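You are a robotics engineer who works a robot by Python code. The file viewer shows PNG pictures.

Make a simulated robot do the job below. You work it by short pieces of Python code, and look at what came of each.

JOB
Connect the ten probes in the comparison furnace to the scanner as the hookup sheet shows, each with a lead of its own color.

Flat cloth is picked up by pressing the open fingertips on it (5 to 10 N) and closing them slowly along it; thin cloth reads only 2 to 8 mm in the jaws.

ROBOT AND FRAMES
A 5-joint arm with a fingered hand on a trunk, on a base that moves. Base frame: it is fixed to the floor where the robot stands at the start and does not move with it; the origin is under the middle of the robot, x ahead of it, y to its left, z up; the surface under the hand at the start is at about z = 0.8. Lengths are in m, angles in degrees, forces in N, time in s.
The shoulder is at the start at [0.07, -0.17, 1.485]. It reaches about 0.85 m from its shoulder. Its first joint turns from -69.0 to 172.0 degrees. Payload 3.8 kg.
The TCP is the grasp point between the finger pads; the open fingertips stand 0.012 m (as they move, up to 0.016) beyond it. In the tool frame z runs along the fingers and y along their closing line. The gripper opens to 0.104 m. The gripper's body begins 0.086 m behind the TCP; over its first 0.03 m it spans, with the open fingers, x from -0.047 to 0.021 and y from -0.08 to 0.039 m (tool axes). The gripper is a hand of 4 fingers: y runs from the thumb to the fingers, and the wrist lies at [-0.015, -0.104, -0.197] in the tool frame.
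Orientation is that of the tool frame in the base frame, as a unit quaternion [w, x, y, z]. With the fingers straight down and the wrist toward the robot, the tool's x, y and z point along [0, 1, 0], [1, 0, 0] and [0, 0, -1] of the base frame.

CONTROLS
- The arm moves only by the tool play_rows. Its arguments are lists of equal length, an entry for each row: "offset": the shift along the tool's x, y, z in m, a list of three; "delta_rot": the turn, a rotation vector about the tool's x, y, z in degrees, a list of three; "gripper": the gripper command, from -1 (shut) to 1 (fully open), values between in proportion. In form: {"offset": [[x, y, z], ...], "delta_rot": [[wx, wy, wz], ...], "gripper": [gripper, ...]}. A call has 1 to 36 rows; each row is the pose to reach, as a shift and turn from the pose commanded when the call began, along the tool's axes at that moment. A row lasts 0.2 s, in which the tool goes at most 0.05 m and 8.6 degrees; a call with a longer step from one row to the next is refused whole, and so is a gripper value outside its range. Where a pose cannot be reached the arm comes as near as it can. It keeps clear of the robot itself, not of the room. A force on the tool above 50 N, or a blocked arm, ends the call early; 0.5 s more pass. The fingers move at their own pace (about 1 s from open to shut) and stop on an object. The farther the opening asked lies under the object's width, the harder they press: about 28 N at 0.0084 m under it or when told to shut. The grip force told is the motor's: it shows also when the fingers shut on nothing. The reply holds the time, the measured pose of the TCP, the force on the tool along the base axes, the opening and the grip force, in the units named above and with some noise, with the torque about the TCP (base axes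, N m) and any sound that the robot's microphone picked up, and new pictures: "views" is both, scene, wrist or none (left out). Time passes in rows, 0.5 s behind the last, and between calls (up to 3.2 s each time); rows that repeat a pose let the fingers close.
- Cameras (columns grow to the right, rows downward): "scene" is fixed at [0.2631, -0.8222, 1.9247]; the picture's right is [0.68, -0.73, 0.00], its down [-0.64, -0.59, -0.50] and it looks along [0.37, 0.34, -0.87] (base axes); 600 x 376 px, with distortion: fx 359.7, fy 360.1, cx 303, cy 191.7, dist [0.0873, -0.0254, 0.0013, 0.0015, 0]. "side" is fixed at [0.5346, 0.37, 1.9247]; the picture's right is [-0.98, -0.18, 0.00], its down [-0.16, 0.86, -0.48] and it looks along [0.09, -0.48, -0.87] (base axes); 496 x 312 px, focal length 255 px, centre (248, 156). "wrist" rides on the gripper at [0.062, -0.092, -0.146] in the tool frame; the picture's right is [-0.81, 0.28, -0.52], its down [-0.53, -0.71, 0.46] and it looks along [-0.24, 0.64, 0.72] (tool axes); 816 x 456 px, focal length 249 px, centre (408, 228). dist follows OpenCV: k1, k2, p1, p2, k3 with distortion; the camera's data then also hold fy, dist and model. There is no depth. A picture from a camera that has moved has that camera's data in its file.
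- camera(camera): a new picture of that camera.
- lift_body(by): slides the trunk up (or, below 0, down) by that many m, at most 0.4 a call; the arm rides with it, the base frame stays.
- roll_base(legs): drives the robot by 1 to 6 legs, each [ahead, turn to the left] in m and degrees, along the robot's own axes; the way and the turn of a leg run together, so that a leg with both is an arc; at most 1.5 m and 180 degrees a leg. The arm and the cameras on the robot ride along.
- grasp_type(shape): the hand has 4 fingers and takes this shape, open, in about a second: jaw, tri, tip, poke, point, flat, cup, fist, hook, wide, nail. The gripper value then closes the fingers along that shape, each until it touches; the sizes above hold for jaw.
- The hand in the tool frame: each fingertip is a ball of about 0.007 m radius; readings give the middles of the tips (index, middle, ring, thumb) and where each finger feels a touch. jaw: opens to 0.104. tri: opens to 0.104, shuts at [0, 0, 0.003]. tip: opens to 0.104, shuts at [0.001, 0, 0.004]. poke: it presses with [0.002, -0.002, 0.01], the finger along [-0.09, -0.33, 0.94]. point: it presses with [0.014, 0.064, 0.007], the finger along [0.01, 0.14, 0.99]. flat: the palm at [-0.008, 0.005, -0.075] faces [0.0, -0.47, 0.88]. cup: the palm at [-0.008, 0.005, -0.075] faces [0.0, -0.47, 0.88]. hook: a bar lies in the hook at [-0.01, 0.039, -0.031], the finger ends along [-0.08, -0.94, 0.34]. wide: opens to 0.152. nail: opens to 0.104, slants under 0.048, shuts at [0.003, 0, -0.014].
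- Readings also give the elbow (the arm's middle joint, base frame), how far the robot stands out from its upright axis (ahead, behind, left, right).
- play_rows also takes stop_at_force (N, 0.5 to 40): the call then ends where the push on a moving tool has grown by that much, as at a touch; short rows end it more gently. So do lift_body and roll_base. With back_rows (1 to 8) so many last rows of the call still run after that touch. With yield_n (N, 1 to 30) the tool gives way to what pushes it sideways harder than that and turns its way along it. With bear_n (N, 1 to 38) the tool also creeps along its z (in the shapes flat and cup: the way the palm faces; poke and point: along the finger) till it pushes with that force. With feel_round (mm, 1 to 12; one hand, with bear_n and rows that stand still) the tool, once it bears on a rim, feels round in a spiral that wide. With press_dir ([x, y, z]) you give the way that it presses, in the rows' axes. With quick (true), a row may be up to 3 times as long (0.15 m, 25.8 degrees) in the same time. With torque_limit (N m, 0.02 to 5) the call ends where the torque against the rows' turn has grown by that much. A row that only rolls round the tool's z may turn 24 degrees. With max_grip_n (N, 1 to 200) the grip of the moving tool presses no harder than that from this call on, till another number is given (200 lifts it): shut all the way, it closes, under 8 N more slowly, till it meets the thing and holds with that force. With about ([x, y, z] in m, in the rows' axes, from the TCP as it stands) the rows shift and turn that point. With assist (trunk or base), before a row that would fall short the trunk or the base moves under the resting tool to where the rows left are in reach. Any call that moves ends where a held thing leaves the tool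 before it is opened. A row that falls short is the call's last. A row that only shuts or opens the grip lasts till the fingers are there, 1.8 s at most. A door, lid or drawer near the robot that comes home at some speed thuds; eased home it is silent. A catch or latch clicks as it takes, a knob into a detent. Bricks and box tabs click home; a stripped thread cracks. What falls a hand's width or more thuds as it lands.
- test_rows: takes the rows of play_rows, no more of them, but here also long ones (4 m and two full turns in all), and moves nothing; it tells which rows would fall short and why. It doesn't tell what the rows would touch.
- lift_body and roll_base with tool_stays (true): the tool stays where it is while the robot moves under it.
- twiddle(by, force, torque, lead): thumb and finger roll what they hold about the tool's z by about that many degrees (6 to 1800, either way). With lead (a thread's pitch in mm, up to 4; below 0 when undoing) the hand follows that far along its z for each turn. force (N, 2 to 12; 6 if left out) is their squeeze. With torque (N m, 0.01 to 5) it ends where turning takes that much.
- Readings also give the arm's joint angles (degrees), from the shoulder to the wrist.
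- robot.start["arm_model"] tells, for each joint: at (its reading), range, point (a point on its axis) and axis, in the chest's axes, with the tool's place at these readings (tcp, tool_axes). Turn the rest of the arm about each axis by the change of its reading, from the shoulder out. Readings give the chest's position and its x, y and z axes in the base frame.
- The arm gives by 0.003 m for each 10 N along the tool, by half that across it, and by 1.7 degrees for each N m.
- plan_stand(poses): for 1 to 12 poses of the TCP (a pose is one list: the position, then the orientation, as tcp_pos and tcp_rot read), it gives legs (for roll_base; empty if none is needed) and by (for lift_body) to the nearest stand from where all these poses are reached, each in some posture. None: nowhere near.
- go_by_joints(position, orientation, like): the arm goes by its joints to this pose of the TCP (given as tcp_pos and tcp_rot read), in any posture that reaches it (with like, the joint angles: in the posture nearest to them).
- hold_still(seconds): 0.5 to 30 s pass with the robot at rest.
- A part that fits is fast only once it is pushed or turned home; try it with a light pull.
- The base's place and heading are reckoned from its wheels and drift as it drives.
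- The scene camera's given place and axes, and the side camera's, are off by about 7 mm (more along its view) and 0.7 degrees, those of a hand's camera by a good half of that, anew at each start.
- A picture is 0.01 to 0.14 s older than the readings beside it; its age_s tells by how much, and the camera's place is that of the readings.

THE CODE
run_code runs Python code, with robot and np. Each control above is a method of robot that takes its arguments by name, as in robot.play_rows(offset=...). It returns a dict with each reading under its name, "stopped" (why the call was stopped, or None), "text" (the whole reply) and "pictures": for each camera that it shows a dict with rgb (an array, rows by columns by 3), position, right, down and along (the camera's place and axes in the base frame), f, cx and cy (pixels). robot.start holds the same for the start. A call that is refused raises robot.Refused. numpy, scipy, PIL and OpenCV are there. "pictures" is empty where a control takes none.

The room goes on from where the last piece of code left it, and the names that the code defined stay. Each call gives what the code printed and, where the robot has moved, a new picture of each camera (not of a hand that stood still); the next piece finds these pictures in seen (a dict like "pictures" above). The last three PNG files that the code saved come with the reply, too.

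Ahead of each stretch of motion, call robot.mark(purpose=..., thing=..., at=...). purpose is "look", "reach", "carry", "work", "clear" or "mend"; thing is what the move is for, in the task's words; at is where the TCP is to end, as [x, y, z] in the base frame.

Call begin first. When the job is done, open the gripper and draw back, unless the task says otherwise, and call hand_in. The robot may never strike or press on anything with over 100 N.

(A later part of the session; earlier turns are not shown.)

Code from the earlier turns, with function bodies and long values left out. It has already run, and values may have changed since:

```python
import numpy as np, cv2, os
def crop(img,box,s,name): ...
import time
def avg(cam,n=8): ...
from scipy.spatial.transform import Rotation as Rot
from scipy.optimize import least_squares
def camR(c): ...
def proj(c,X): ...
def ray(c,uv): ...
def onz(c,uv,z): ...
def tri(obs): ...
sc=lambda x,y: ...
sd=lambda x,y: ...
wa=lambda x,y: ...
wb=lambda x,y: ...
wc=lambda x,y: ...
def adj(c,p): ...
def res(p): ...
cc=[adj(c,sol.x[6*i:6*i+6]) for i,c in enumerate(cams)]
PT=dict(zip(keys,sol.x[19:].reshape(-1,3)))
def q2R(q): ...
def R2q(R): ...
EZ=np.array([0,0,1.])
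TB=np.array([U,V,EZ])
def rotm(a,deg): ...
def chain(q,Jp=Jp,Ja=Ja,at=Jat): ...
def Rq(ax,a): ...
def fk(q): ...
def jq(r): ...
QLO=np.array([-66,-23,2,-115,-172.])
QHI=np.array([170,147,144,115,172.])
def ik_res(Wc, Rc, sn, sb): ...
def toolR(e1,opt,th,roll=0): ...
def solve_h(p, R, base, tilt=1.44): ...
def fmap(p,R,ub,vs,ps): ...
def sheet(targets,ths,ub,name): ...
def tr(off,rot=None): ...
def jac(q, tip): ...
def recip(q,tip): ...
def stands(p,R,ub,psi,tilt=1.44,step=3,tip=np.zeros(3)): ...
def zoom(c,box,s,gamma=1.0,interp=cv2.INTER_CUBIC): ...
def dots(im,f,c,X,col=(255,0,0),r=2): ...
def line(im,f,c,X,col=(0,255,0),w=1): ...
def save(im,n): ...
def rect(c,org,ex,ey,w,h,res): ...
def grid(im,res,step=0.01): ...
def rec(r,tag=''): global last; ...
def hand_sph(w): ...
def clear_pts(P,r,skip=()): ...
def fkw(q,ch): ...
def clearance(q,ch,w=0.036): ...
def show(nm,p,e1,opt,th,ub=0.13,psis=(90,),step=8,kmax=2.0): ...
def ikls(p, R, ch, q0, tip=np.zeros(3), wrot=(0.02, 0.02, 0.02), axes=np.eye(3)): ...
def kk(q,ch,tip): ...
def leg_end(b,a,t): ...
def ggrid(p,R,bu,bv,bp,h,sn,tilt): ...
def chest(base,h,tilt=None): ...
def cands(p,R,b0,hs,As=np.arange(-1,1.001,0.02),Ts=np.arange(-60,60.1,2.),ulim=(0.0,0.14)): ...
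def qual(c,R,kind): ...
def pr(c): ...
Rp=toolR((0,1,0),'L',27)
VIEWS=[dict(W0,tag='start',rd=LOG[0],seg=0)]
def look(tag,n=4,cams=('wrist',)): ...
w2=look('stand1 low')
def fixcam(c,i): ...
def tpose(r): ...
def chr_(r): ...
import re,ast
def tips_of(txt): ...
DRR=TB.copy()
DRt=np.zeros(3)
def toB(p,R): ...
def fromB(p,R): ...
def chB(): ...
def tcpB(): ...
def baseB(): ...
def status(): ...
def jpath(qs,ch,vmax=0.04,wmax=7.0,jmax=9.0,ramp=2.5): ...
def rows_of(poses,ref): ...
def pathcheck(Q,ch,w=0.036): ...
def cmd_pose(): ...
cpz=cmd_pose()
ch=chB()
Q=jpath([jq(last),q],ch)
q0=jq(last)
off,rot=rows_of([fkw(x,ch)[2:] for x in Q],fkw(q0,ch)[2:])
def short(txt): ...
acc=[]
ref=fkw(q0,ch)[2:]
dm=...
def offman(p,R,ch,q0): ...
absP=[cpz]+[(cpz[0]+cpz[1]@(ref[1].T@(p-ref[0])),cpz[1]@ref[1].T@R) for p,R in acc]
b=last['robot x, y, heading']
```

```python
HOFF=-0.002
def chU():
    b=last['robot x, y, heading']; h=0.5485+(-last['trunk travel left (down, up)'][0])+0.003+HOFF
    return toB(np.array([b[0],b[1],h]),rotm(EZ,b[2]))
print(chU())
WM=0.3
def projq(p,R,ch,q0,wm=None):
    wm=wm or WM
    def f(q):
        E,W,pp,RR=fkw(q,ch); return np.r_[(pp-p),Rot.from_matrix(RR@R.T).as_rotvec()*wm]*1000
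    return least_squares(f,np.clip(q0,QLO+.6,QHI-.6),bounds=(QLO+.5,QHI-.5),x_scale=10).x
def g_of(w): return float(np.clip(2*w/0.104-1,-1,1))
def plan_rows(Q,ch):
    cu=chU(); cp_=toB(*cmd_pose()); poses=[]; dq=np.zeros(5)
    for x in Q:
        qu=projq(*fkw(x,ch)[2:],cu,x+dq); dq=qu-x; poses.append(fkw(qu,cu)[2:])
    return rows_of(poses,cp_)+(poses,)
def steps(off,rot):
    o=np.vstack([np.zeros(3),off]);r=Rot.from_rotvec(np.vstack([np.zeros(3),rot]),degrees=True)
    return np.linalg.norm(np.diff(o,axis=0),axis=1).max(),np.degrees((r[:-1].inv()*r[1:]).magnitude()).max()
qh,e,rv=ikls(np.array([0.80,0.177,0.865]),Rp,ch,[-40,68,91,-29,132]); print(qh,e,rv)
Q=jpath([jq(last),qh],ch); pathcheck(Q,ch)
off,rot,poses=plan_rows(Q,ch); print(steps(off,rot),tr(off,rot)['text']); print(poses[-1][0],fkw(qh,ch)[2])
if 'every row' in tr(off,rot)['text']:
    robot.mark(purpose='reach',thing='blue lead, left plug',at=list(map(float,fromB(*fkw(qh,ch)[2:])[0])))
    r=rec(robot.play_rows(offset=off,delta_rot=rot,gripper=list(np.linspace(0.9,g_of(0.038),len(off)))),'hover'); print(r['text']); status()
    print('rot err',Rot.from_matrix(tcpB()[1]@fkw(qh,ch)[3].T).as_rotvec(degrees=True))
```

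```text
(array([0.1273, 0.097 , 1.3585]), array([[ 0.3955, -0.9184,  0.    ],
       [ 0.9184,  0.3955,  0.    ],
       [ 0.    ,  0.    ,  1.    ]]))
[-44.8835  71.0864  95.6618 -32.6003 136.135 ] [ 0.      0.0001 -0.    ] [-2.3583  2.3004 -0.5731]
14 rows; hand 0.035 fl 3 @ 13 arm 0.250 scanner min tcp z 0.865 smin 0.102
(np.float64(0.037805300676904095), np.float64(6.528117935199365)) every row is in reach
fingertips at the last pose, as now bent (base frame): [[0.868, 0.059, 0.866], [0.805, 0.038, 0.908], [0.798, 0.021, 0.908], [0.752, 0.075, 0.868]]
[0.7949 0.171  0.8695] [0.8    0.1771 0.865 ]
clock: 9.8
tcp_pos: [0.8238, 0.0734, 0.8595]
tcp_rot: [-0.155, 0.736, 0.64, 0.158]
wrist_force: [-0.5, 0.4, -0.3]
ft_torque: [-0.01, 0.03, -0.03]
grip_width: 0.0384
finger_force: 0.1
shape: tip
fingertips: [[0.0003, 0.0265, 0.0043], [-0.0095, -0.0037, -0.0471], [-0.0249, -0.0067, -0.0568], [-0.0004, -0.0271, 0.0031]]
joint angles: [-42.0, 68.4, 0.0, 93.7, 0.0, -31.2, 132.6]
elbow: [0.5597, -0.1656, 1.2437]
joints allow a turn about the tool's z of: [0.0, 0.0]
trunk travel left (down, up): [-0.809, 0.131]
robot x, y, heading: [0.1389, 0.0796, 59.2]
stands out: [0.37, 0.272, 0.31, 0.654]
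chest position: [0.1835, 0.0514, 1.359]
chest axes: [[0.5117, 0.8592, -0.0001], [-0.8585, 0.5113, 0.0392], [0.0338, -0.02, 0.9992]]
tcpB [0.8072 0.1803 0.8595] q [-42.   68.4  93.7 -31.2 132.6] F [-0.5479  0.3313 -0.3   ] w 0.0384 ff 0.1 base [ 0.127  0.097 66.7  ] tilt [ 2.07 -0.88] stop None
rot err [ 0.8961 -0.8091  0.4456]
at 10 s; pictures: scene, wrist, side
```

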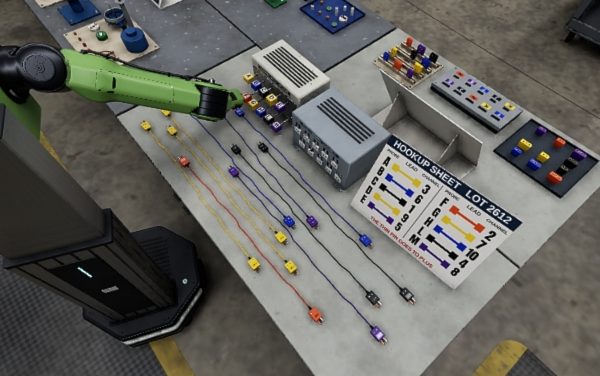

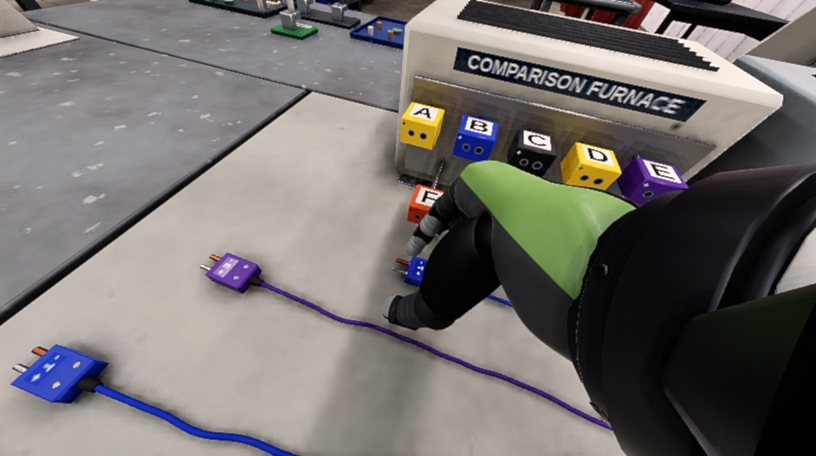

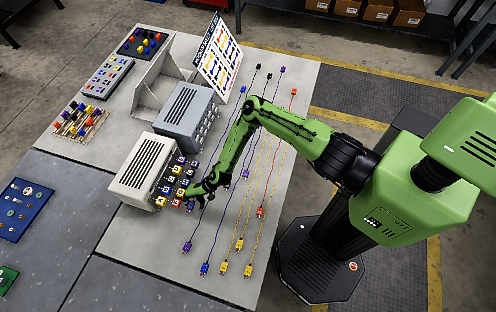

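```python
w3=look('hover b1L',8)
cpz=toB(*cmd_pose()); p,R=tcpB(); d=cpz[0]-p; rv=Rot.from_matrix(cpz[1]@R.T).as_rotvec()
w,_=recip(jq(last),np.zeros(3)); ch=chB(); ww=np.r_[ch[1]@w[:3],ch[1]@w[3:]]; ww/=np.linalg.norm(ww[:3]); print(d,np.degrees(rv),ww, np.sqrt(abs((d@ww[:3])/(rv@ww[3:])*(ww[3:]@ww[3:]))))
print(fkw(jq(last),ch)[2]-p)
save(zoom(w3,(390,85,700,215),5)[0],'a.png')
save(zoom(w3,(370,160,530,340),7,0.6)[0],'b.png')
S2=fixcam(avg('scene',2),0); D2=fixcam(avg('side',2),1)
save(np.hstack([zoom(S2,(190,75,270,145),10,0.6)[0],zoom(D2,(170,155,240,225),10,0.6)[0]]),'c.png')
```

```text
[-0.0121 -0.009   0.0096] [ 0.2213 -0.5923 -0.3065] [ 0.4925  0.7721 -0.4017 -0.2375  0.2689 -0.038 ] 0.7904758387887898
[-0.002   0.002   0.0008]
at 10 s; pictures: scene, wrist, side, a.png, b.png, c.png
```

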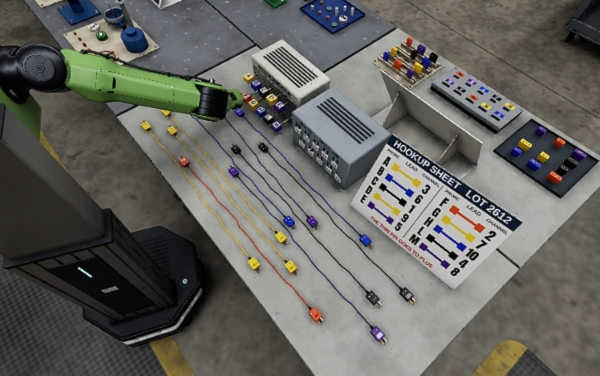

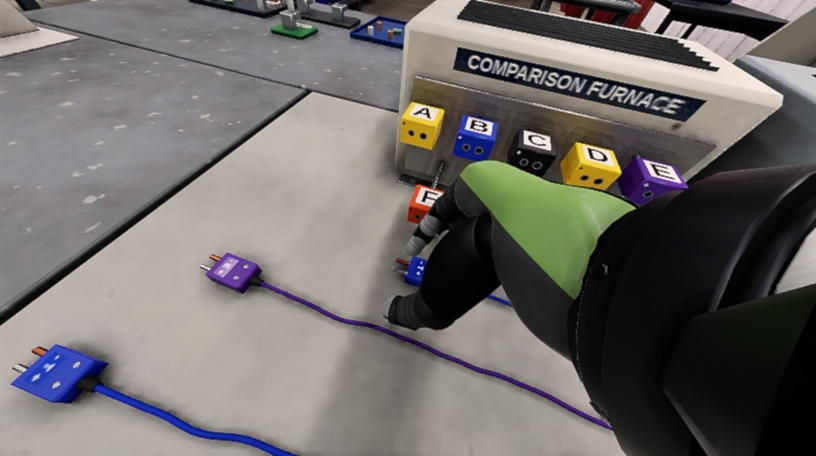

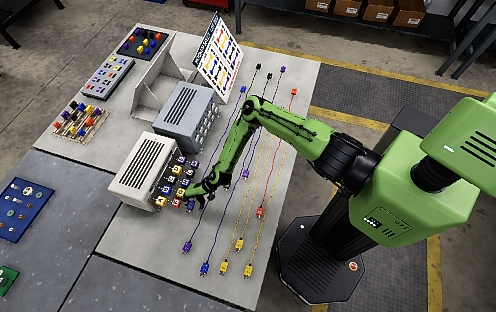

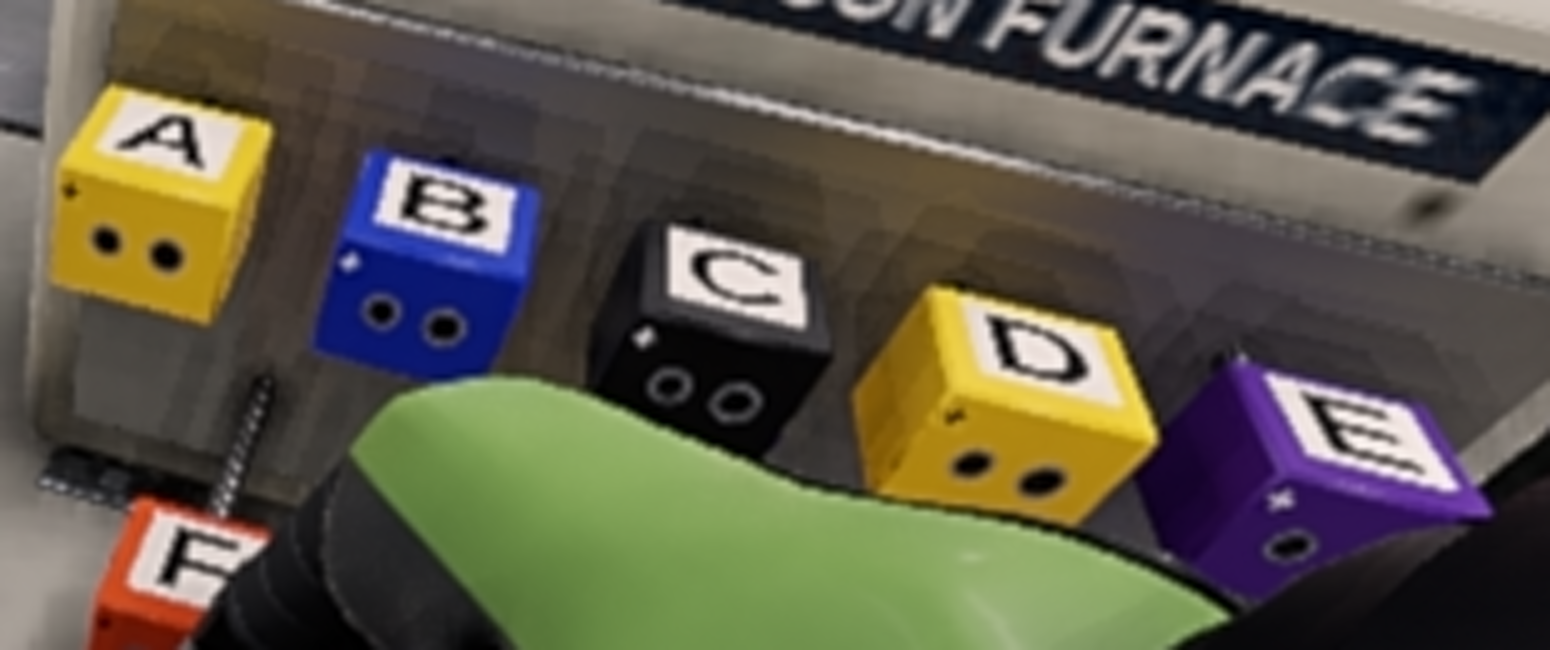

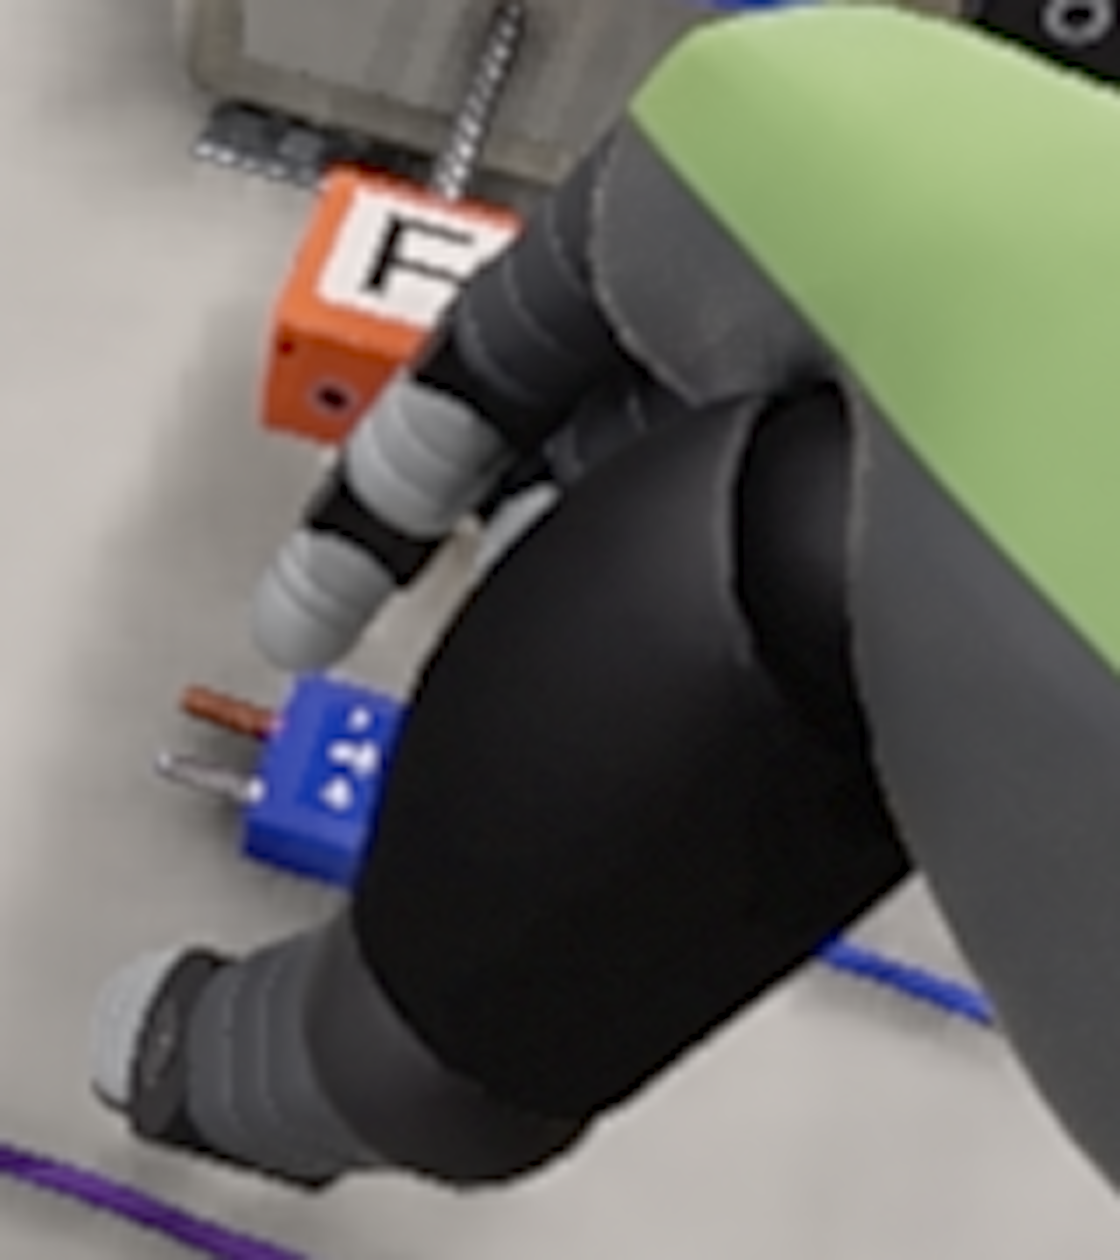

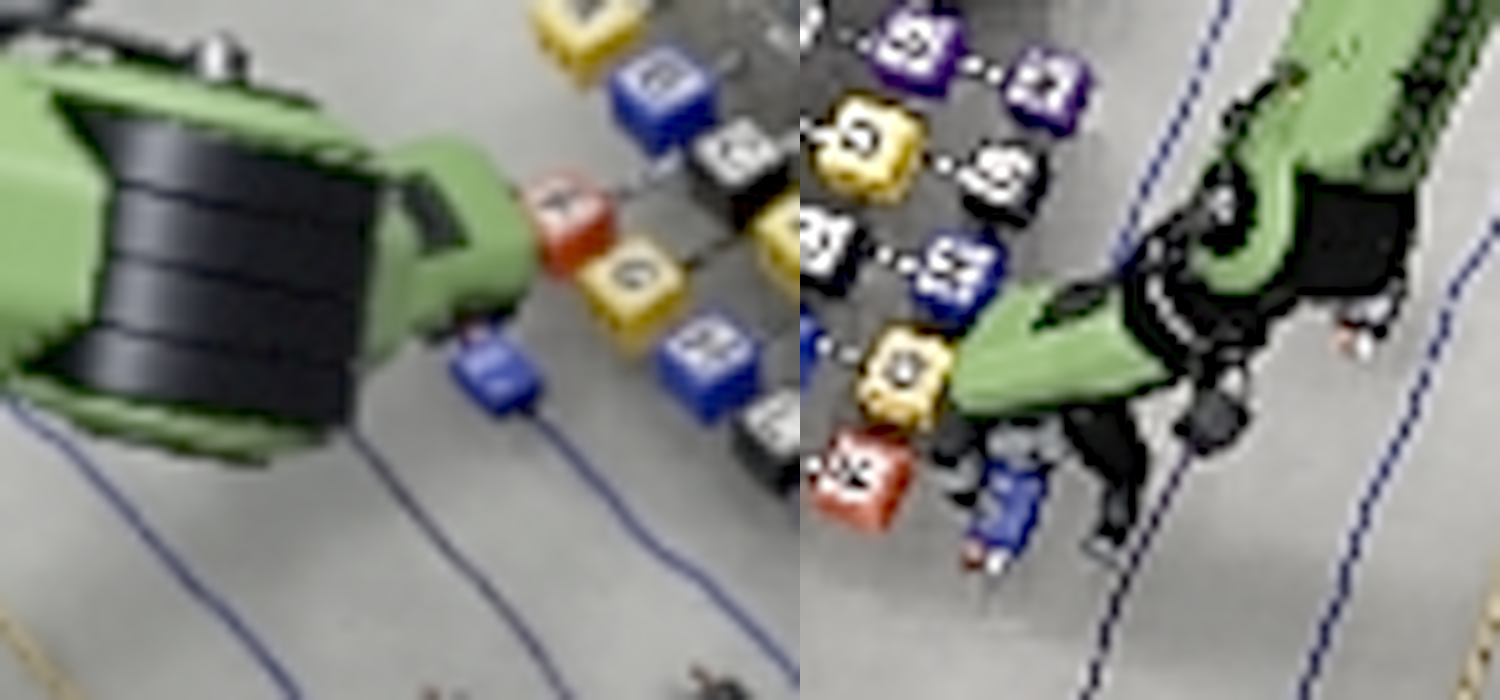

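```python
from scipy.special import ndtr
from scipy.spatial import ConvexHull
def sd_poly(P,X,Y):
    P=np.asarray(P); Q=np.roll(P,-1,0); a=(P[:,0]*Q[:,1]-P[:,1]*Q[:,0]).sum()
    d=Q-P; L=np.linalg.norm(d,axis=1)+1e-9; n=np.stack([-d[:,1],d[:,0]],1)/L[:,None]*np.sign(a)
    k=L>1e-6; n=n[k];P=P[k]
    return ((X[...,None]-P[:,0])*n[:,0]+(Y[...,None]-P[:,1])*n[:,1]).min(-1)
def hull(P): return P[ConvexHull(P).vertices]
TH16=np.arange(16)*np.pi/8; CS=np.stack([np.cos(TH16),np.sin(TH16)],1)
def circ(c,a,b,r): return np.asarray(c)+r*(CS[:,:1]*a+CS[:,1:]*b)
EX,EY=np.array([1.,0,0]),np.array([0,1.,0])
def sph_pts(c,r,view):
    a=np.cross(view,[0.1,0.2,1.]);a/=np.linalg.norm(a);b=np.cross(view,a);b/=np.linalg.norm(b); return circ(c,a,b,r)
def rbox(lo,hi,r,camp):
    # rounded box: outline hull and the faces that the camera sees
    lo=np.array(lo);hi=np.array(hi); c=np.array([[x,y,z] for x in(lo[0]+r,hi[0]-r) for y in(lo[1]+r,hi[1]-r) for z in(lo[2]+r,hi[2]-r)])
    out=[('hull',np.vstack([sph_pts(p,r,(p-camp)/np.linalg.norm(p-camp))[::2] for p in c]))]
    e=0.3*r; l=lo+e;h=hi-e
    for ax in (0,2):
        for s,val in((-1,l[ax]),(1,h[ax])):
            if s*(camp[ax]-val)>0.004:
                o=[i for i in range(3) if i!=ax]; F=np.zeros((4,3)); F[:,ax]=val; F[:,o[0]]=[l[o[0]],h[o[0]],h[o[0]],l[o[0]]]; F[:,o[1]]=[l[o[1]],l[o[1]],h[o[1]],h[o[1]]]
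                out.append(('f%d'%ax,F))
    return out
def covers(shapes,c,p,R,X,Y,sig,labels):
    G=np.zeros(X.shape+(len(labels)+1,),np.float32); G[...,0]=1
    for lab,P in shapes:
        uv=proj(c,p+P@R.T)
        if len(uv)>4: uv=hull(uv)
        a=ndtr(sd_poly(uv,X,Y)/sig).astype(np.float32); G*=(1-a)[...,None]; G[...,1+labels.index(lab)]+=a
    return G
def local_fit(G,I,m,win=9,lam=0.004):
    K=G.shape[-1]; H,W=m.shape
    bx=lambda A: cv2.blur(A.reshape(H,W,-1),(win,win),borderType=cv2.BORDER_CONSTANT).reshape(A.shape)
    Gm=G*m[...,None]; A=bx(Gm[...,:,None]*G[...,None,:]); B=bx(Gm[...,:,None]*I[...,None,:])
    Gf=Gm.reshape(-1,K); c0=np.linalg.solve(Gf.T@G.reshape(-1,K)+0.05*np.eye(K),Gf.T@I.reshape(-1,3)).astype(np.float32)
    co=np.linalg.solve(A+lam*np.eye(K,dtype=np.float32),B+lam*c0)
    wsum=bx(m[...,None].copy())+1e-6; co=bx(co*m[...,None,None])/wsum[...,None]
    return (G[...,None]*co).sum(-2)
HANDPOLY={'w38':np.array([(404,250),(411,234),(419,221),(429,208),(443,191),(459,172),(469,162),(493,159),(520,167),(550,180),(600,187),(637,204),(668,186),(730,170),(816,160),(816,456),(614,456),(590,385),(560,345),(520,322),(497,289),(470,306),(450,322),(438,332),(415,332),(395,326),(381,315),(382,300),(396,293),(418,290),(422,272),(428,258),(438,240),(428,246),(418,255),(410,257)],float)}
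def handmask(key,grow=1.5):
    m=np.zeros((456*4,816*4),np.uint8); cv2.fillPoly(m,[np.round(HANDPOLY[key]*4).astype(np.int32)],255)
    k=int(grow*8)+1; m=cv2.dilate(m,cv2.getStructuringElement(cv2.MORPH_ELLIPSE,(k,k))); return (cv2.resize(m,(816,456),interpolation=cv2.INTER_AREA)<40).astype(np.float32)
SK=dict(w=0.032,h=0.024,l=0.028,r=0.0012,sp=0.0111,r1=0.0021,r2=0.0025,ring=0.001,lw=0.023,l0=0.003,l1=0.022,hz=0.0)
def sock_shapes(camp,k=SK):
    # origin: on the face between the holes; x into the socket
    s=rbox((0,-k['w']/2,-k['h']/2+k['hz']),(k['l'],k['w']/2,k['h']/2+k['hz']),k['r'],camp); zt=k['h']/2+k['hz']
    s.append(('lab',np.array([[k['l0'],-k['lw']/2,zt],[k['l1'],-k['lw']/2,zt],[k['l1'],k['lw']/2,zt],[k['l0'],k['lw']/2,zt]])))
    s.append(('txt',np.array([[k['l0']+.003,-.007,zt],[k['l1']-.003,-.007,zt],[k['l1']-.003,.007,zt],[k['l0']+.003,.007,zt]])))
    for y,r in((k['sp']/2,k['r1']),(-k['sp']/2,k['r2'])): s+=[('ring',circ([0,y,0],EY,EZ,r+k['ring'])),('hole',circ([0,y,0],EY,EZ,r))]
    return s
SL=['hull','f0','f2','lab','txt','ring','hole']
def camB(c,dr=None):
    # wrist view in bench axes with the mount correction HE
    Rm=camR(c).T; pos=c['position']+Rm@HE[:3]; Rm=Rm@Rot.from_rotvec(HE[3:6]).as_matrix()
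    A,t=(DRR,DRt) if dr is None else dr
    q=dict(c); q['position']=A@pos+t; q['right'],q['down'],q['along']=(A@Rm).T; return q
HE=np.zeros(6)
def overlay(im,f,c,shapes,p,R,col=(0,255,0)):
    for lab,P in shapes:
        uv=proj(c,p+P@R.T)
        if len(uv)>4: uv=hull(uv)
        cv2.polylines(im,[np.round(f(uv)*8).astype(np.int32)],True,col,1,cv2.LINE_AA,3)
za=lambda x,y:(390+x/5,85+y/5)
holes={'A':[(107,240),(166,256)],'B':[(381,312),(443,327)],'C':[(670,386),(735,402)],'D':[(972,464),(1040,481)],'E':[(1289,546)]}
labs={'A':[(97,155),(220,183),(240,123),(125,96)],'B':[(372,222),(509,256),(518,190),(389,159)],'C':[(668,296),(809,328),(803,258),(667,226)],'D':[(986,376),(1126,408),(1098,328),(961,296)],'E':[(1318,457),(1459,488),(1409,404),(1266,372)]}
c=camB(w3)
for k in labs: print(k,np.array([onz(c,za(*u),0.9127) for u in labs[k]])[:,:2].ravel())
def onu(c,uv,u):
    d=ray(c,uv); return c['position']+d*(u-c['position'][0])/d[0]
for k in holes: print(k,np.array([onu(c,za(*u),0.925) for u in holes[k]]).ravel())
print(onu(c,(370+331/7,160+397/7),0.885))
for u in [(52,283),(208,325),(223,205),(57,168)]: print(onu(c,za(*u),0.925))
print(c['position'])
```

```text
A [0.9267 0.2201 0.9276 0.1981 0.9507 0.1993 0.9503 0.2213]
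B [0.9273 0.1713 0.9274 0.1476 0.9511 0.1475 0.9509 0.1713]
C [0.9273 0.1208 0.9283 0.0974 0.9517 0.0965 0.9513 0.1206]
D [0.9271 0.069  0.928  0.0467 0.9525 0.0456 0.952  0.069 ]
E [ 0.9277  0.0171  0.929  -0.0046  0.9525 -0.0057  0.9515  0.0179]
A [0.925  0.216  0.8986 0.925  0.2049 0.8985]
B [0.925  0.1651 0.8983 0.925  0.154  0.8985]
C [0.925  0.1137 0.8983 0.925  0.1025 0.8984]
D [0.925  0.0622 0.8982 0.925  0.051  0.8983]
E [0.925  0.0104 0.8981]
[0.885  0.1911 0.8365]
[0.925  0.2255 0.8872]
[0.925  0.1949 0.887 ]
[0.925  0.1966 0.9104]
[0.925  0.2265 0.9096]
[0.7204 0.1743 1.0201]
at 10 s; pictures: none, as the robot has not moved
```

```python
SOCK={}
def set_socks(fu=0.9195,fv=0.2095,fz=0.9017,du=-0.041,dv=-0.025,dz=-0.06):
    for i,k in enumerate('ABCDE'): SOCK[k]=np.array([fu,fv-0.05*i,fz])
    for i,k in enumerate('FGHLM'): SOCK[k]=np.array([fu+du,fv+dv-0.05*i,fz+dz])
set_socks()
class Patch:
    def __init__(s,c,shapes_fn,labels,p,R,hm,margin=3,drop=('txt',),blur=0,sig=0.6,extra=None):
        s.c=c;s.fn=shapes_fn;s.labels=labels;s.sig=np.hypot(sig,blur); s.ok=False
        sh=shapes_fn(R.T@(c['position']-p)); P=np.vstack([x[1] for x in sh])@R.T+p
        if ((P-c['position'])@c['along']).min()<0.03: return
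        uv=proj(c,P); H,W=c['rgb'].shape[:2]; mg=margin+2*blur
        x0,y0=np.maximum(np.floor(uv.min(0)-mg),0).astype(int); x1,y1=np.minimum(np.ceil(uv.max(0)+mg),[W,H]).astype(int)
        if x1-x0<6 or y1-y0<6: return
        s.box=(x0,y0,x1,y1); s.X,s.Y=np.meshgrid(np.arange(x0,x1)+.5,np.arange(y0,y1)+.5)
        I=c['f32'][y0:y1,x0:x1]/255.
        G=covers(sh,c,p,R,s.X,s.Y,0.5,labels); k=int(2*mg+1)
        m=cv2.dilate((G[...,0]<0.5).astype(np.uint8),cv2.getStructuringElement(cv2.MORPH_ELLIPSE,(k,k))).astype(np.float32)
        if hm is not None: m*=hm[y0:y1,x0:x1]
        if extra is not None: m*=extra(s.X,s.Y)
        for d in drop:
            if d in labels: m*=(G[...,1+labels.index(d)]<0.3)
        if blur>0: I=cv2.GaussianBlur(I*m[...,None],(0,0),blur)/(cv2.GaussianBlur(m,(0,0),blur)[...,None]+1e-4)
        s.I=I.astype(np.float32); s.m=m; s.n=(m*(G[...,0]<0.5)).sum(); s.frac=s.n/max((G[...,0]<0.5).sum(),1); s.ok=s.n>30; s.win=int(9+4*blur)//2*2+1
    def res(s,p,R,c=None,fn=None):
        c=c or s.c; G=covers((fn or s.fn)(R.T@(c['position']-p)),c,p,R,s.X,s.Y,s.sig,s.labels)
        s.pred=local_fit(G,s.I,s.m,s.win); return (s.I-s.pred)[s.m>0].ravel()
def gn(f,x0,h,prior=None,it=8,cs=0.04,verbose=False):
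    # robust Gauss-Newton with central differences; prior(x) gives extra residuals in sigmas
    x=np.array(x0,float); h=np.array(h,float); S=0.12
    cost=lambda r,x: (cs**2*np.log1p((r/cs)**2)).sum()/S**2+((prior(x)**2).sum() if prior else 0)
    r=f(x); c0=cost(r,x)
    for i in range(it):
        J=np.array([(f(x+h*e)-r) for e in np.eye(len(x))]).T; w=1/(1+(r/cs)**2)/S**2
        A=J.T@(J*w[:,None]); b=J.T@(r*w)
        if prior:
            rp=prior(x); Jp_=np.array([prior(x+h*e)-rp for e in np.eye(len(x))]).T; A=A+Jp_.T@Jp_; b=b+Jp_.T@rp
        d=-np.linalg.solve(A+1e-6*np.eye(len(x)),b); best=None
        for t in (2.0,1,0.4):
            xx=x+h*d*t; rr=f(xx); c1=cost(rr,xx)
            if c1<c0 and (best is None or c1<best[0]): best=(c1,xx,rr)
            elif best is not None: break
        if best is None: break
        mv=np.abs((best[1]-x)/h).max(); c0,x,r=best
        if verbose: print(i,round(c0,1),x)
        if mv<0.15: break
    return x,np.sqrt(np.diag(np.linalg.inv(A+1e-6*np.eye(len(x)))))*h,np.sqrt((r**2).mean())
hm38=handmask('w38')
c=camB(w3); O=SOCK['C'].copy()
names=['w','h','l','sp','r1','r2','ring','lw','l0','l1','hz']
def unpack(x):
    k=dict(SK); k.update({n:SK[n]+v for n,v in zip(names,x[6:])}); return Rot.from_rotvec(x[3:6]).as_matrix(),k
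x=np.zeros(6+len(names)); x[1]=0.002
t=time.time()
for blur,free in((1.5,6),(0,6),(0,len(x))):
    R,k=unpack(x); ps={n:Patch(c,lambda cp:sock_shapes(cp,k),SL,O+x[:3]+R@(SOCK[n]-O),R,hm38,blur=blur) for n in 'ABCDE'}
    def f(y):
        y=np.r_[y,x[free:]]; R,k=unpack(y); return np.concatenate([P.res(O+y[:3]+R@(SOCK[n]-O),R,fn=lambda cp:sock_shapes(cp,k)) for n,P in ps.items()])
    y,sd_,rms=gn(f,x[:free],np.r_[[1e-4]*3,[1e-3]*3,[1e-4]*11][:free],prior=lambda y:np.r_[y[3:6]/0.015,y[6:]/0.003]); x[:free]=y; print(time.time()-t,y*1000,sd_*1000,rms)
R,k=unpack(x); print({n:round(v*1000,2) for n,v in k.items()})
im,f_=zoom(w3,(390,85,700,235),5)
for n in 'ABCDEF': p=O+x[:3]+R@(SOCK[n]-O); overlay(im,f_,c,sock_shapes(R.T@(c['position']-p),k),p,R)
save(im,'a.png')
```

```text
8.858596563339233 [  1.4313   0.1238  -0.2488   1.8622 -61.7184   7.437 ] [0.1463 0.0574 0.0838 1.066  3.1285 1.8985] 0.044458855
15.926711320877075 [  1.1678   0.1666  -0.6607  -0.6465 -87.7616  -1.4767] [0.0856 0.0303 0.0506 0.5579 1.9361 0.967 ] 0.06846733
33.068485736846924 [  0.3011   0.2614  -0.3817  -7.4535 -20.3445 -15.1193   0.2489  -0.3791   3.9853  -0.0267   0.104    0.063    0.285   -0.2683   3.6725   7.1173   0.0828] [0.0797 0.0261 0.0589 0.4384 2.4252 0.8859 0.0734 0.1024 0.1486 0.0688 0.0564 0.0559 0.0819 0.0542 0.1037 0.1346 0.0653] 0.049105614
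{'w': np.float64(32.25), 'h': np.float64(23.62), 'l': np.float64(31.99), 'r': 1.2, 'sp': np.float64(11.07), 'r1': np.float64(2.2), 'r2': np.float64(2.56), 'ring': np.float64(1.28), 'lw': np.float64(22.73), 'l0': np.float64(6.67), 'l1': np.float64(29.12), 'hz': np.float64(0.08)}
at 10 s; pictures: a.png
```

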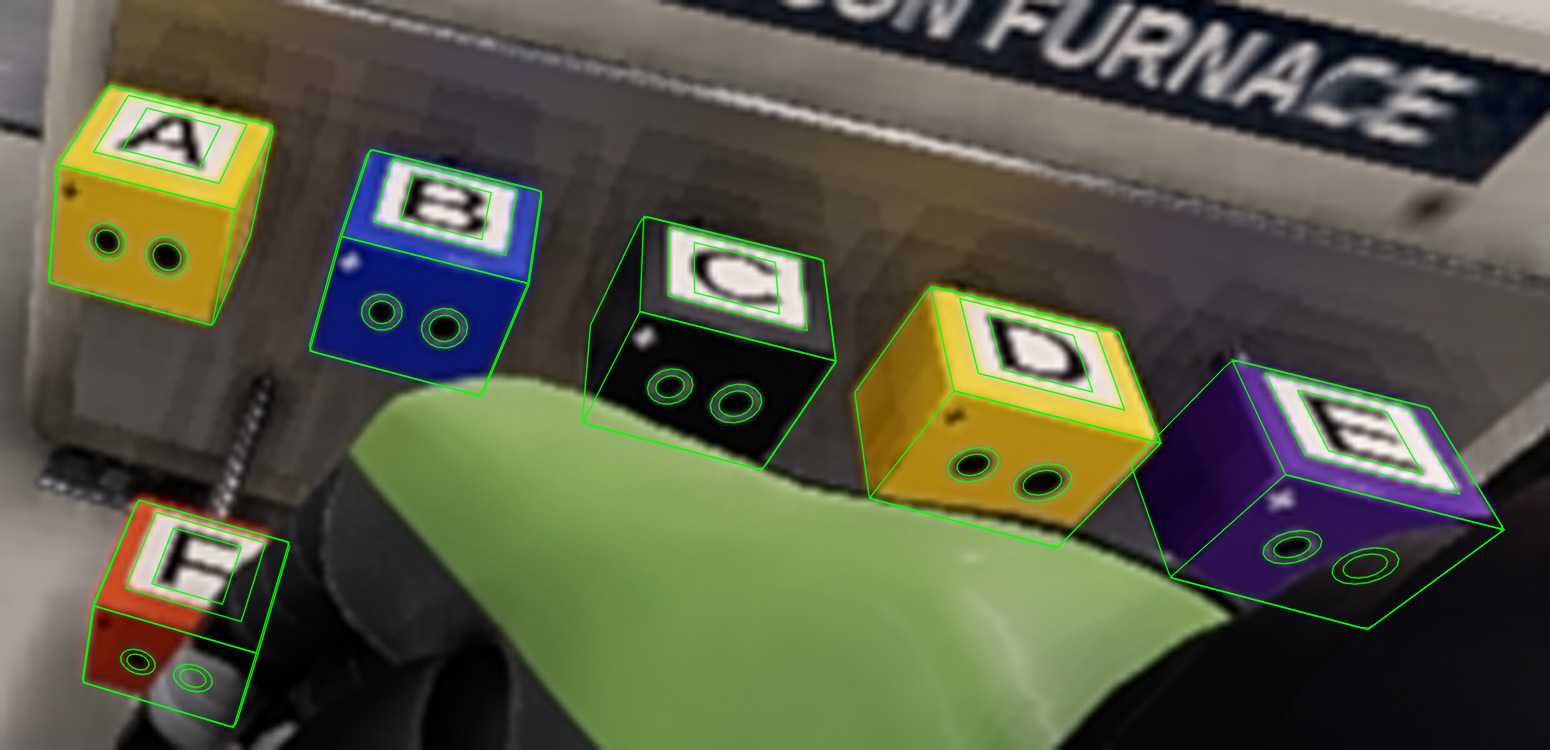

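```python
SK.update(w=0.032,h=0.024,l=0.032,sp=0.0111,r1=0.0022,r2=0.00256,ring=0.00125,lw=0.0228,l0=0.0066,l1=0.0292,hz=0.0,r=0.0015)
PK=dict(l=0.035,w=0.0254,h=0.0127,r=0.0015,pl=0.015,sp=0.0111,sx=0.026,sy=0.006,sr=0.0022,bl=0.011,b0=0.0042,b1=0.003)
def plug_shapes(camp,k=PK):
    # origin: middle of the front face; x along the pins
    pins=[]
    for lab,y,r in(('ag',k['sp']/2,0.002),('cu',-k['sp']/2,0.0024)):
        pins.append((lab,np.vstack([circ([0,y,0],EY,EZ,r)[::2],circ([k['pl']-0.0012,y,0],EY,EZ,r)[::2],circ([k['pl'],y,0],EY,EZ,r*0.55)[::2]])))
    if camp[1]>0: pins=pins[::-1]
    boot=[('boot',np.vstack([circ([-k['l'],0,0],EY,EZ,k['b0'])[::2],circ([-k['l']-k['bl'],0,0],EY,EZ,k['b1'])[::2]]))]
    cord=[('cord',np.vstack([circ([-k['l']-k['bl'],0,0],EY,EZ,0.0022)[::2],circ([-k['l']-k['bl']-0.005,0,0],EY,EZ,0.0022)[::2]]))]
    b=rbox((-k['l'],-k['w']/2,-k['h']/2),(0,k['w']/2,k['h']/2),k['r'],camp); zt=k['h']/2
    b+=[('scr',circ([-k['sx'],y,zt],EX,EY,k['sr'])) for y in(k['sy'],-k['sy'])]
    b.append(('txt',np.array([[-0.0155,-0.0095,zt],[-0.0065,-0.0095,zt],[-0.0065,0.0095,zt],[-0.0155,0.0095,zt]])))
    if camp[0]>0: return cord+boot+b+pins
    if camp[0]<-k['l']: return pins+b+boot+cord
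    return pins+cord+boot+b
PL=['hull','f0','f2','scr','txt','ag','cu','boot','cord']
def Rz(d): return rotm(EZ,d)
ZP=0.8026
def plug_fit(c,xyy,hm,blurs=(2.0,0.8,0),z=None,k=None):
    # plug flat on the bench; xyy = body centre u,v and yaw (deg)
    z=ZP if z is None else z; x=np.array(xyy,float); fn=(lambda cp:plug_shapes(cp,k or PK))
    pose=lambda x:(np.array([x[0],x[1],z])+Rz(x[2])@[0.0175,0,0],Rz(x[2]))
    for b in blurs:
        P=Patch(c,fn,PL,*pose(x),hm,blur=b,drop=('txt','cord'))
        if not P.ok: return None
        d=np.linalg.norm(pose(x)[0]-c['position']); x0=x.copy()
        x,s,rms=gn(lambda y:P.res(*pose(y)),x,[d*5e-4,d*5e-4,d*1.5],prior=lambda y:(y-x0)/[0.005,0.005,8],it=5)
    return x,s,rms,P.frac
def plug_pose(x,z=None): return np.array([x[0],x[1],ZP if z is None else z])+Rz(x[2])@[0.0175,0,0],Rz(x[2])
HANDPOLY['open']=np.array([(414,220),(425,203),(445,184),(459,171),(469,162),(493,159),(520,167),(550,180),(600,187),(637,204),(668,186),(730,170),(816,160),(816,456),(614,456),(590,385),(560,345),(520,322),(497,289),(470,308),(448,327),(432,335),(412,352),(408,361),(396,361),(385,371),(380,376),(367,374),(364,353),(376,340),(380,325),(392,316),(408,300),(420,280),(424,260),(438,238),(440,222),(425,228),(417,227)],float)
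hmo=handmask('open')
t=time.time()
fits=[]
for w,n,hm,uv in((w2,'y3L',hmo,(218,404)),(w2,'y1L',hmo,(317,379)),(w2,'p1L',hmo,(432,390)),(w3,'b2L',hm38,(60,376)),(w3,'p1L',hm38,(234,274))):
    c=camB(w); p=onz(c,uv,ZP+0.002); r=plug_fit(c,[p[0],p[1],90],hm); print(n,r,time.time()-t); fits.append((c,r[0],hm))
pn=['l','w','h','pl','sp','sx','sy','sr','bl','b0','b1']
ps=[Patch(c,plug_shapes,PL,*plug_pose(x),hm,drop=('txt','cord')) for c,x,hm in fits]
def f(y):
    k=dict(PK);k.update({n:PK[n]+v for n,v in zip(pn,y)}); o=y[len(pn):].reshape(-1,3)
    return np.concatenate([P.res(*plug_pose(x+d),fn=lambda cp:plug_shapes(cp,k)) for P,(c,x,hm),d in zip(ps,fits,o)])
y,s,rms=gn(f,np.zeros(len(pn)+15),[1e-4]*len(pn)+[1e-4,1e-4,0.3]*5,it=4)
k=dict(PK);k.update({n:PK[n]+v for n,v in zip(pn,y)}); print({n:round(float(v)*1000,2) for n,v in k.items()},rms,time.time()-t)
ims=[]
for P,(c,x,hm),d in zip(ps,fits,y[len(pn):].reshape(-1,3)):
    p,R=plug_pose(x+d); uv=proj(c,p+R@[-0.0175,0,0]); b=(max(uv[0]-50,0),uv[1]-50,max(uv[0]-50,0)+100,uv[1]+50); b=[int(v) for v in b]
    im,f_=zoom(c,b,5); overlay(im,f_,c,plug_shapes(R.T@(c['position']-p),k),p,R); ims.append(cv2.resize(im,(500,500)))
save(np.vstack([np.hstack(ims[:3]),np.hstack(ims[3:]+[ims[0]*0])]),'a.png')
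```

```text
y3L (array([ 0.5208,  0.3475, 88.5891]), array([0.0001, 0.0001, 0.1725]), np.float32(0.043519974), np.float64(0.8175277959450621)) 2.1257221698760986
y1L (array([ 0.6174,  0.3624, 90.7968]), array([0.0001, 0.0001, 0.1951]), np.float32(0.04077686), np.float64(0.8279914529914529)) 3.2840847969055176
p1L (array([ 0.7891,  0.3372, 86.1407]), array([0.0001, 0.0001, 0.2809]), np.float32(0.048764125), np.float64(0.8381877022653722)) 4.553577899932861
b2L (array([ 0.6898,  0.3851, 89.6926]), array([0.    , 0.    , 0.0754]), np.float32(0.048195675), np.float64(0.8334202294056309)) 8.739067077636719
p1L (array([ 0.7885,  0.3327, 86.4595]), array([0.    , 0.0001, 0.1624]), np.float32(0.05204125), np.float64(0.8343711083437111)) 11.046557903289795
{'l': 34.87, 'w': 25.59, 'h': 11.87, 'r': 1.5, 'pl': 14.24, 'sp': 10.95, 'sx': 25.87, 'sy': 5.92, 'sr': 2.01, 'bl': 11.08, 'b0': 4.61, 'b1': 2.85} 0.046620313 30.34928035736084
at 10 s; pictures: a.png
```

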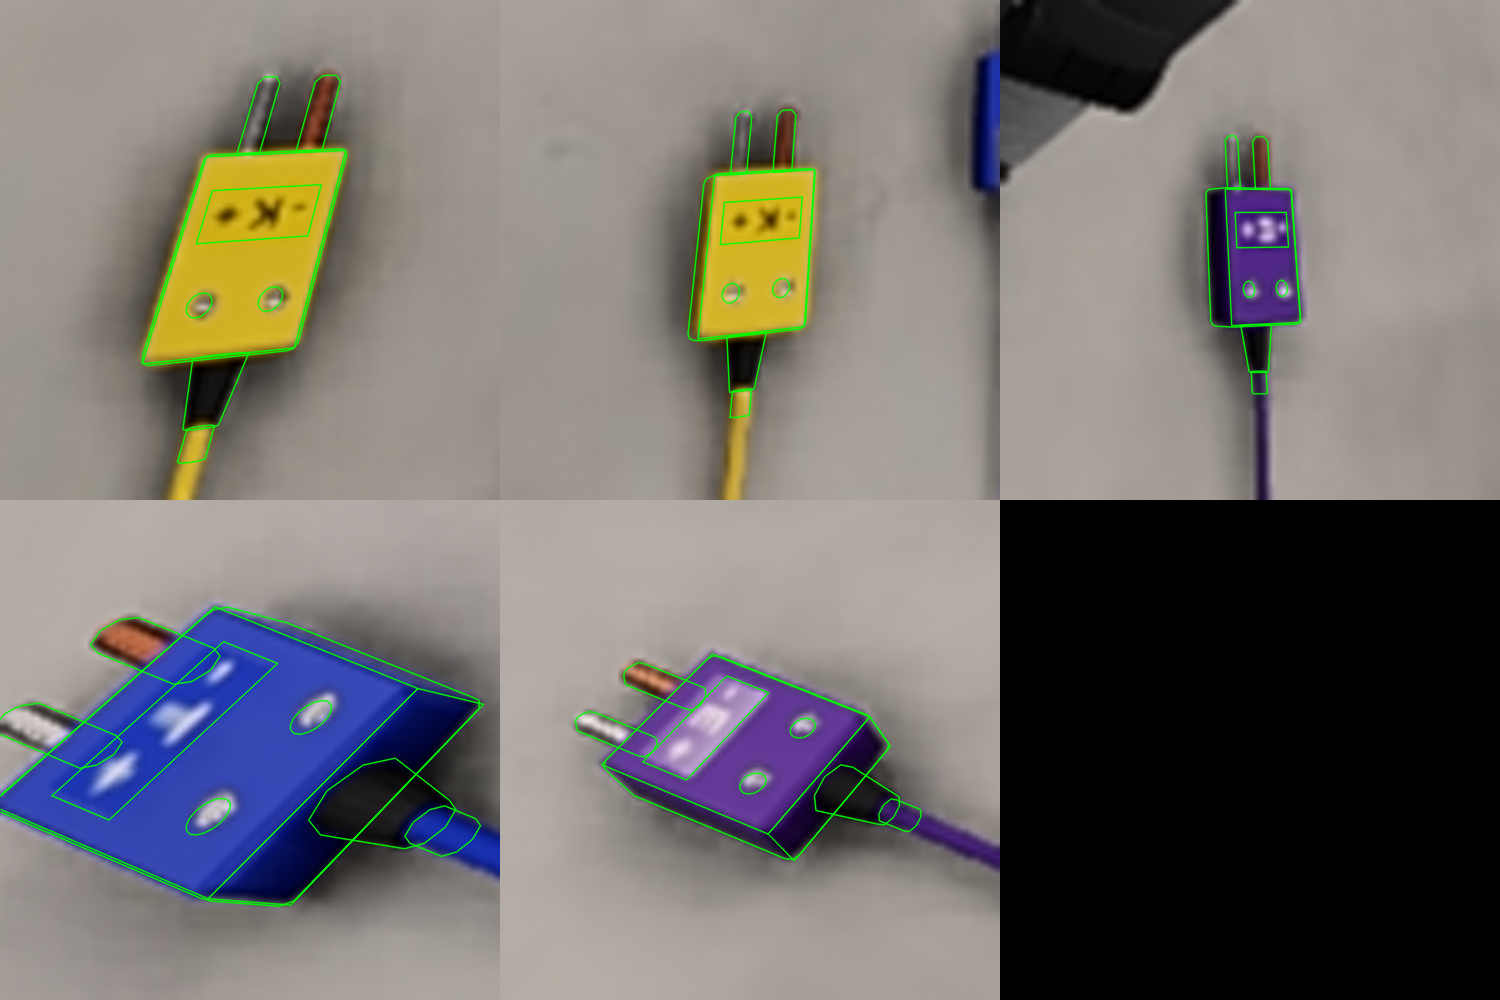

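```python
PK.update(h=0.0125,r=0.0019,pl=0.0145,sx=0.0259,sy=0.006,sr=0.0021,b0=0.0043,b1=0.0028)
PLUG={k:np.array([*(TB@v)[:2],90. if k[-1]=='L' else -90.]) for k,v in PT.items() if len(k)>1 and k[-1] in 'LR'}
def sock_fit(c,p,R,hm,blurs=(1.5,0),fn=sock_shapes,labels=SL,minfrac=0.25):
    # image-plane shift of one socket; returns the pixel of its origin and the sd in px
    x=np.zeros(2); d=p-c['position']; D=np.linalg.norm(d); a=np.cross(d,c['down']);a/=np.linalg.norm(a); b=np.cross(d/D,a); Bm=np.array([a,b]).T*D/c['f']
    for bl in blurs:
        P=Patch(c,fn,labels,p+Bm@x,R,hm,blur=bl)
        if not P.ok or P.frac<minfrac: return None
        x0=x.copy(); x,s,rms=gn(lambda y:P.res(p+Bm@y,R),x,[0.1,0.1],prior=lambda y:(y-x0)/4,it=6)
    return proj(c,p+Bm@x),np.linalg.norm(s),rms,P.frac
OBS=[]  # (view index, name, pixel, sd)
t=time.time()
SEGDR={0:(TB.copy(),np.zeros(3)),1:(TB.copy(),np.array([-0.004,0.012,0]))}
V0=VIEWS[0]; c=dict(V0); c.update(position=TB@cc[2]['position'],right=TB@cc[2]['right'],down=TB@cc[2]['down'],along=TB@cc[2]['along'])
for n in ['b1L','k1L','p1L','k2L','b2L','p2L','y2L','oL','k1R','k2R','b2R','p2R','y2R','oR','y3R']:
    r=plug_fit(c,PLUG[n],hmo,blurs=(1.5,0))
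    if r: PLUG[n]=r[0]; OBS.append((0,n,proj(c,[r[0][0],r[0][1],ZP]),0.15)); print(n,r[0],round(r[2],3))
for n in 'ABCDEFGHLM':
    r=sock_fit(c,SOCK[n]+[0.001,0.012,-0.001],np.eye(3),hmo); OBS.append((0,n,r[0],0.15)); print(n,r)
im,f_=zoom(c,(215,20,375,165),8)
for i,n,uv,s in OBS:
    if len(n)==1: d=ray(c,uv); p=c['position']+d*np.linalg.norm(SOCK[n]-c['position']); overlay(im,f_,c,sock_shapes(c['position']-p),p,np.eye(3))
save(im,'a.png')
for vi,hm in((1,hmo),(2,hmo),(3,hm38)):
    c=camB(VIEWS[vi],SEGDR[1])
    for n in ['p1L','b2L','y1L','y3L','b1L']:
        if n=='b1L' and vi<3: continue
        x=PLUG[n].copy()
        if vi==3: x[1]+=0.002
        if n in('y1L','y3L'): x[:2]=[0.6134,0.372] if n=='y1L' else [0.5168,0.358]
        r=plug_fit(c,x,hm)
        if r and r[3]>0.3: OBS.append((vi,n,proj(c,[r[0][0],r[0][1],ZP]),0.15 if r[3]>0.7 else 0.3)); print(vi,n,r[0],round(r[2],3),round(r[3],2))
c=camB(w3,(TB,np.zeros(3)))
for n in 'ABCDEF':
    r=sock_fit(c,SOCK[n]+[0.0003,0.0003,-0.0004],np.eye(3),hm38); OBS.append((3,n,r[0],0.12 if r[3]>0.6 else 0.25)); print(n,r)
print(time.time()-t)
```

```text
b1L [ 0.8441  0.1787 89.7833] 0.043
k1L [ 0.8106 -0.0276 90.3538] 0.062
p1L [ 0.7852  0.3437 87.4307] 0.04
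k2L [ 0.7235  0.0307 90.4854] 0.065
b2L [ 0.6847  0.3959 90.6133] 0.044
p2L [ 0.6579 -0.0486 90.7742] 0.061
y2L [ 0.5822  0.266  91.338 ] 0.048
oL [ 0.5416  0.1066 91.4277] 0.045
k1R [  0.8106  -0.7612 -87.9335] 0.068
k2R [  0.7236  -0.702  -88.6024] 0.062
b2R [  0.6887  -0.3387 -88.7506] 0.062
p2R [  0.6612  -0.7821 -89.2733] 0.045
y2R [  0.5914  -0.4672 -89.0341] 0.038
oR [  0.5568  -0.6268 -88.6301] 0.042
y3R [  0.5077  -0.383  -89.915 ] 0.056
A (array([246.3017,  47.5573]), np.float64(0.06995790372473636), np.float32(0.069511145), np.float64(0.8992628992628993))
B (array([266.0075,  63.9759]), np.float64(0.08259714080496781), np.float32(0.055476908), np.float64(0.8927613941018767))
C (array([285.4986,  80.1636]), np.float64(0.07482207652847457), np.float32(0.073672935), np.float64(0.8850574712643678))
D (array([304.0721,  95.9472]), np.float64(0.06476883961514368), np.float32(0.038238455), np.float64(0.8858024691358025))
E (array([322.16  , 111.0992]), np.float64(0.0958006233503947), np.float32(0.050623354), np.float64(0.8833333333333333))
F (array([240.4485,  84.672 ]), np.float64(0.07793149307026243), np.float32(0.059393477), np.float64(0.8825136612021858))
G (array([259.5892, 100.2071]), np.float64(0.07017742694422464), np.float32(0.042932525), np.float64(0.8742690058479532))
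H (array([278.136 , 115.3057]), np.float64(0.0857321646134601), np.float32(0.045056343), np.float64(0.8753894080996885))
L (array([296.553 , 129.8244]), np.float64(0.07824373567831498), np.float32(0.04677688), np.float64(0.8707482993197279))
M (array([314.0003, 144.2607]), np.float64(0.09742398694081121), np.float32(0.05505299), np.float64(0.864963503649635))
1 p1L [ 0.7868  0.349  85.8867] 0.046 0.8
1 b2L [ 0.6865  0.4018 89.8486] 0.05 0.82
1 y1L [ 0.6144  0.3747 90.8145] 0.049 0.82
1 y3L [ 0.5174  0.3599 88.4371] 0.047 0.81
2 p1L [ 0.785   0.3492 86.2463] 0.049 0.84
2 y1L [ 0.6134  0.3744 90.863 ] 0.041 0.82
2 y3L [ 0.5168  0.3594 88.5878] 0.043 0.82
3 p1L [ 0.7845  0.3449 86.5329] 0.052 0.83
3 b2L [ 0.6856  0.3973 89.5468] 0.049 0.83
A (array([417.5663, 134.6555]), np.float64(0.06101628239776549), np.float32(0.033565514), np.float64(0.8995521433141395))
B (array([472.6093, 149.0442]), np.float64(0.05084343692090727), np.float32(0.03707146), np.float64(0.8547276142767689))
C (array([530.7415, 163.9375]), np.float64(0.04617571203978597), np.float32(0.0430087), np.float64(0.7689454160042395))
D (array([591.7003, 179.4563]), np.float64(0.04285393287581987), np.float32(0.038296986), np.float64(0.7799730579254602))
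E (array([656.3149, 196.2884]), np.float64(0.05159066665151643), np.float32(0.05244032), np.float64(0.5924242424242424))
F (array([423.2268, 218.6446]), np.float64(0.08503849012974465), np.float32(0.042382605), np.float64(0.40229885057471265))
50.74675250053406
at 10 s; pictures: a.png
```

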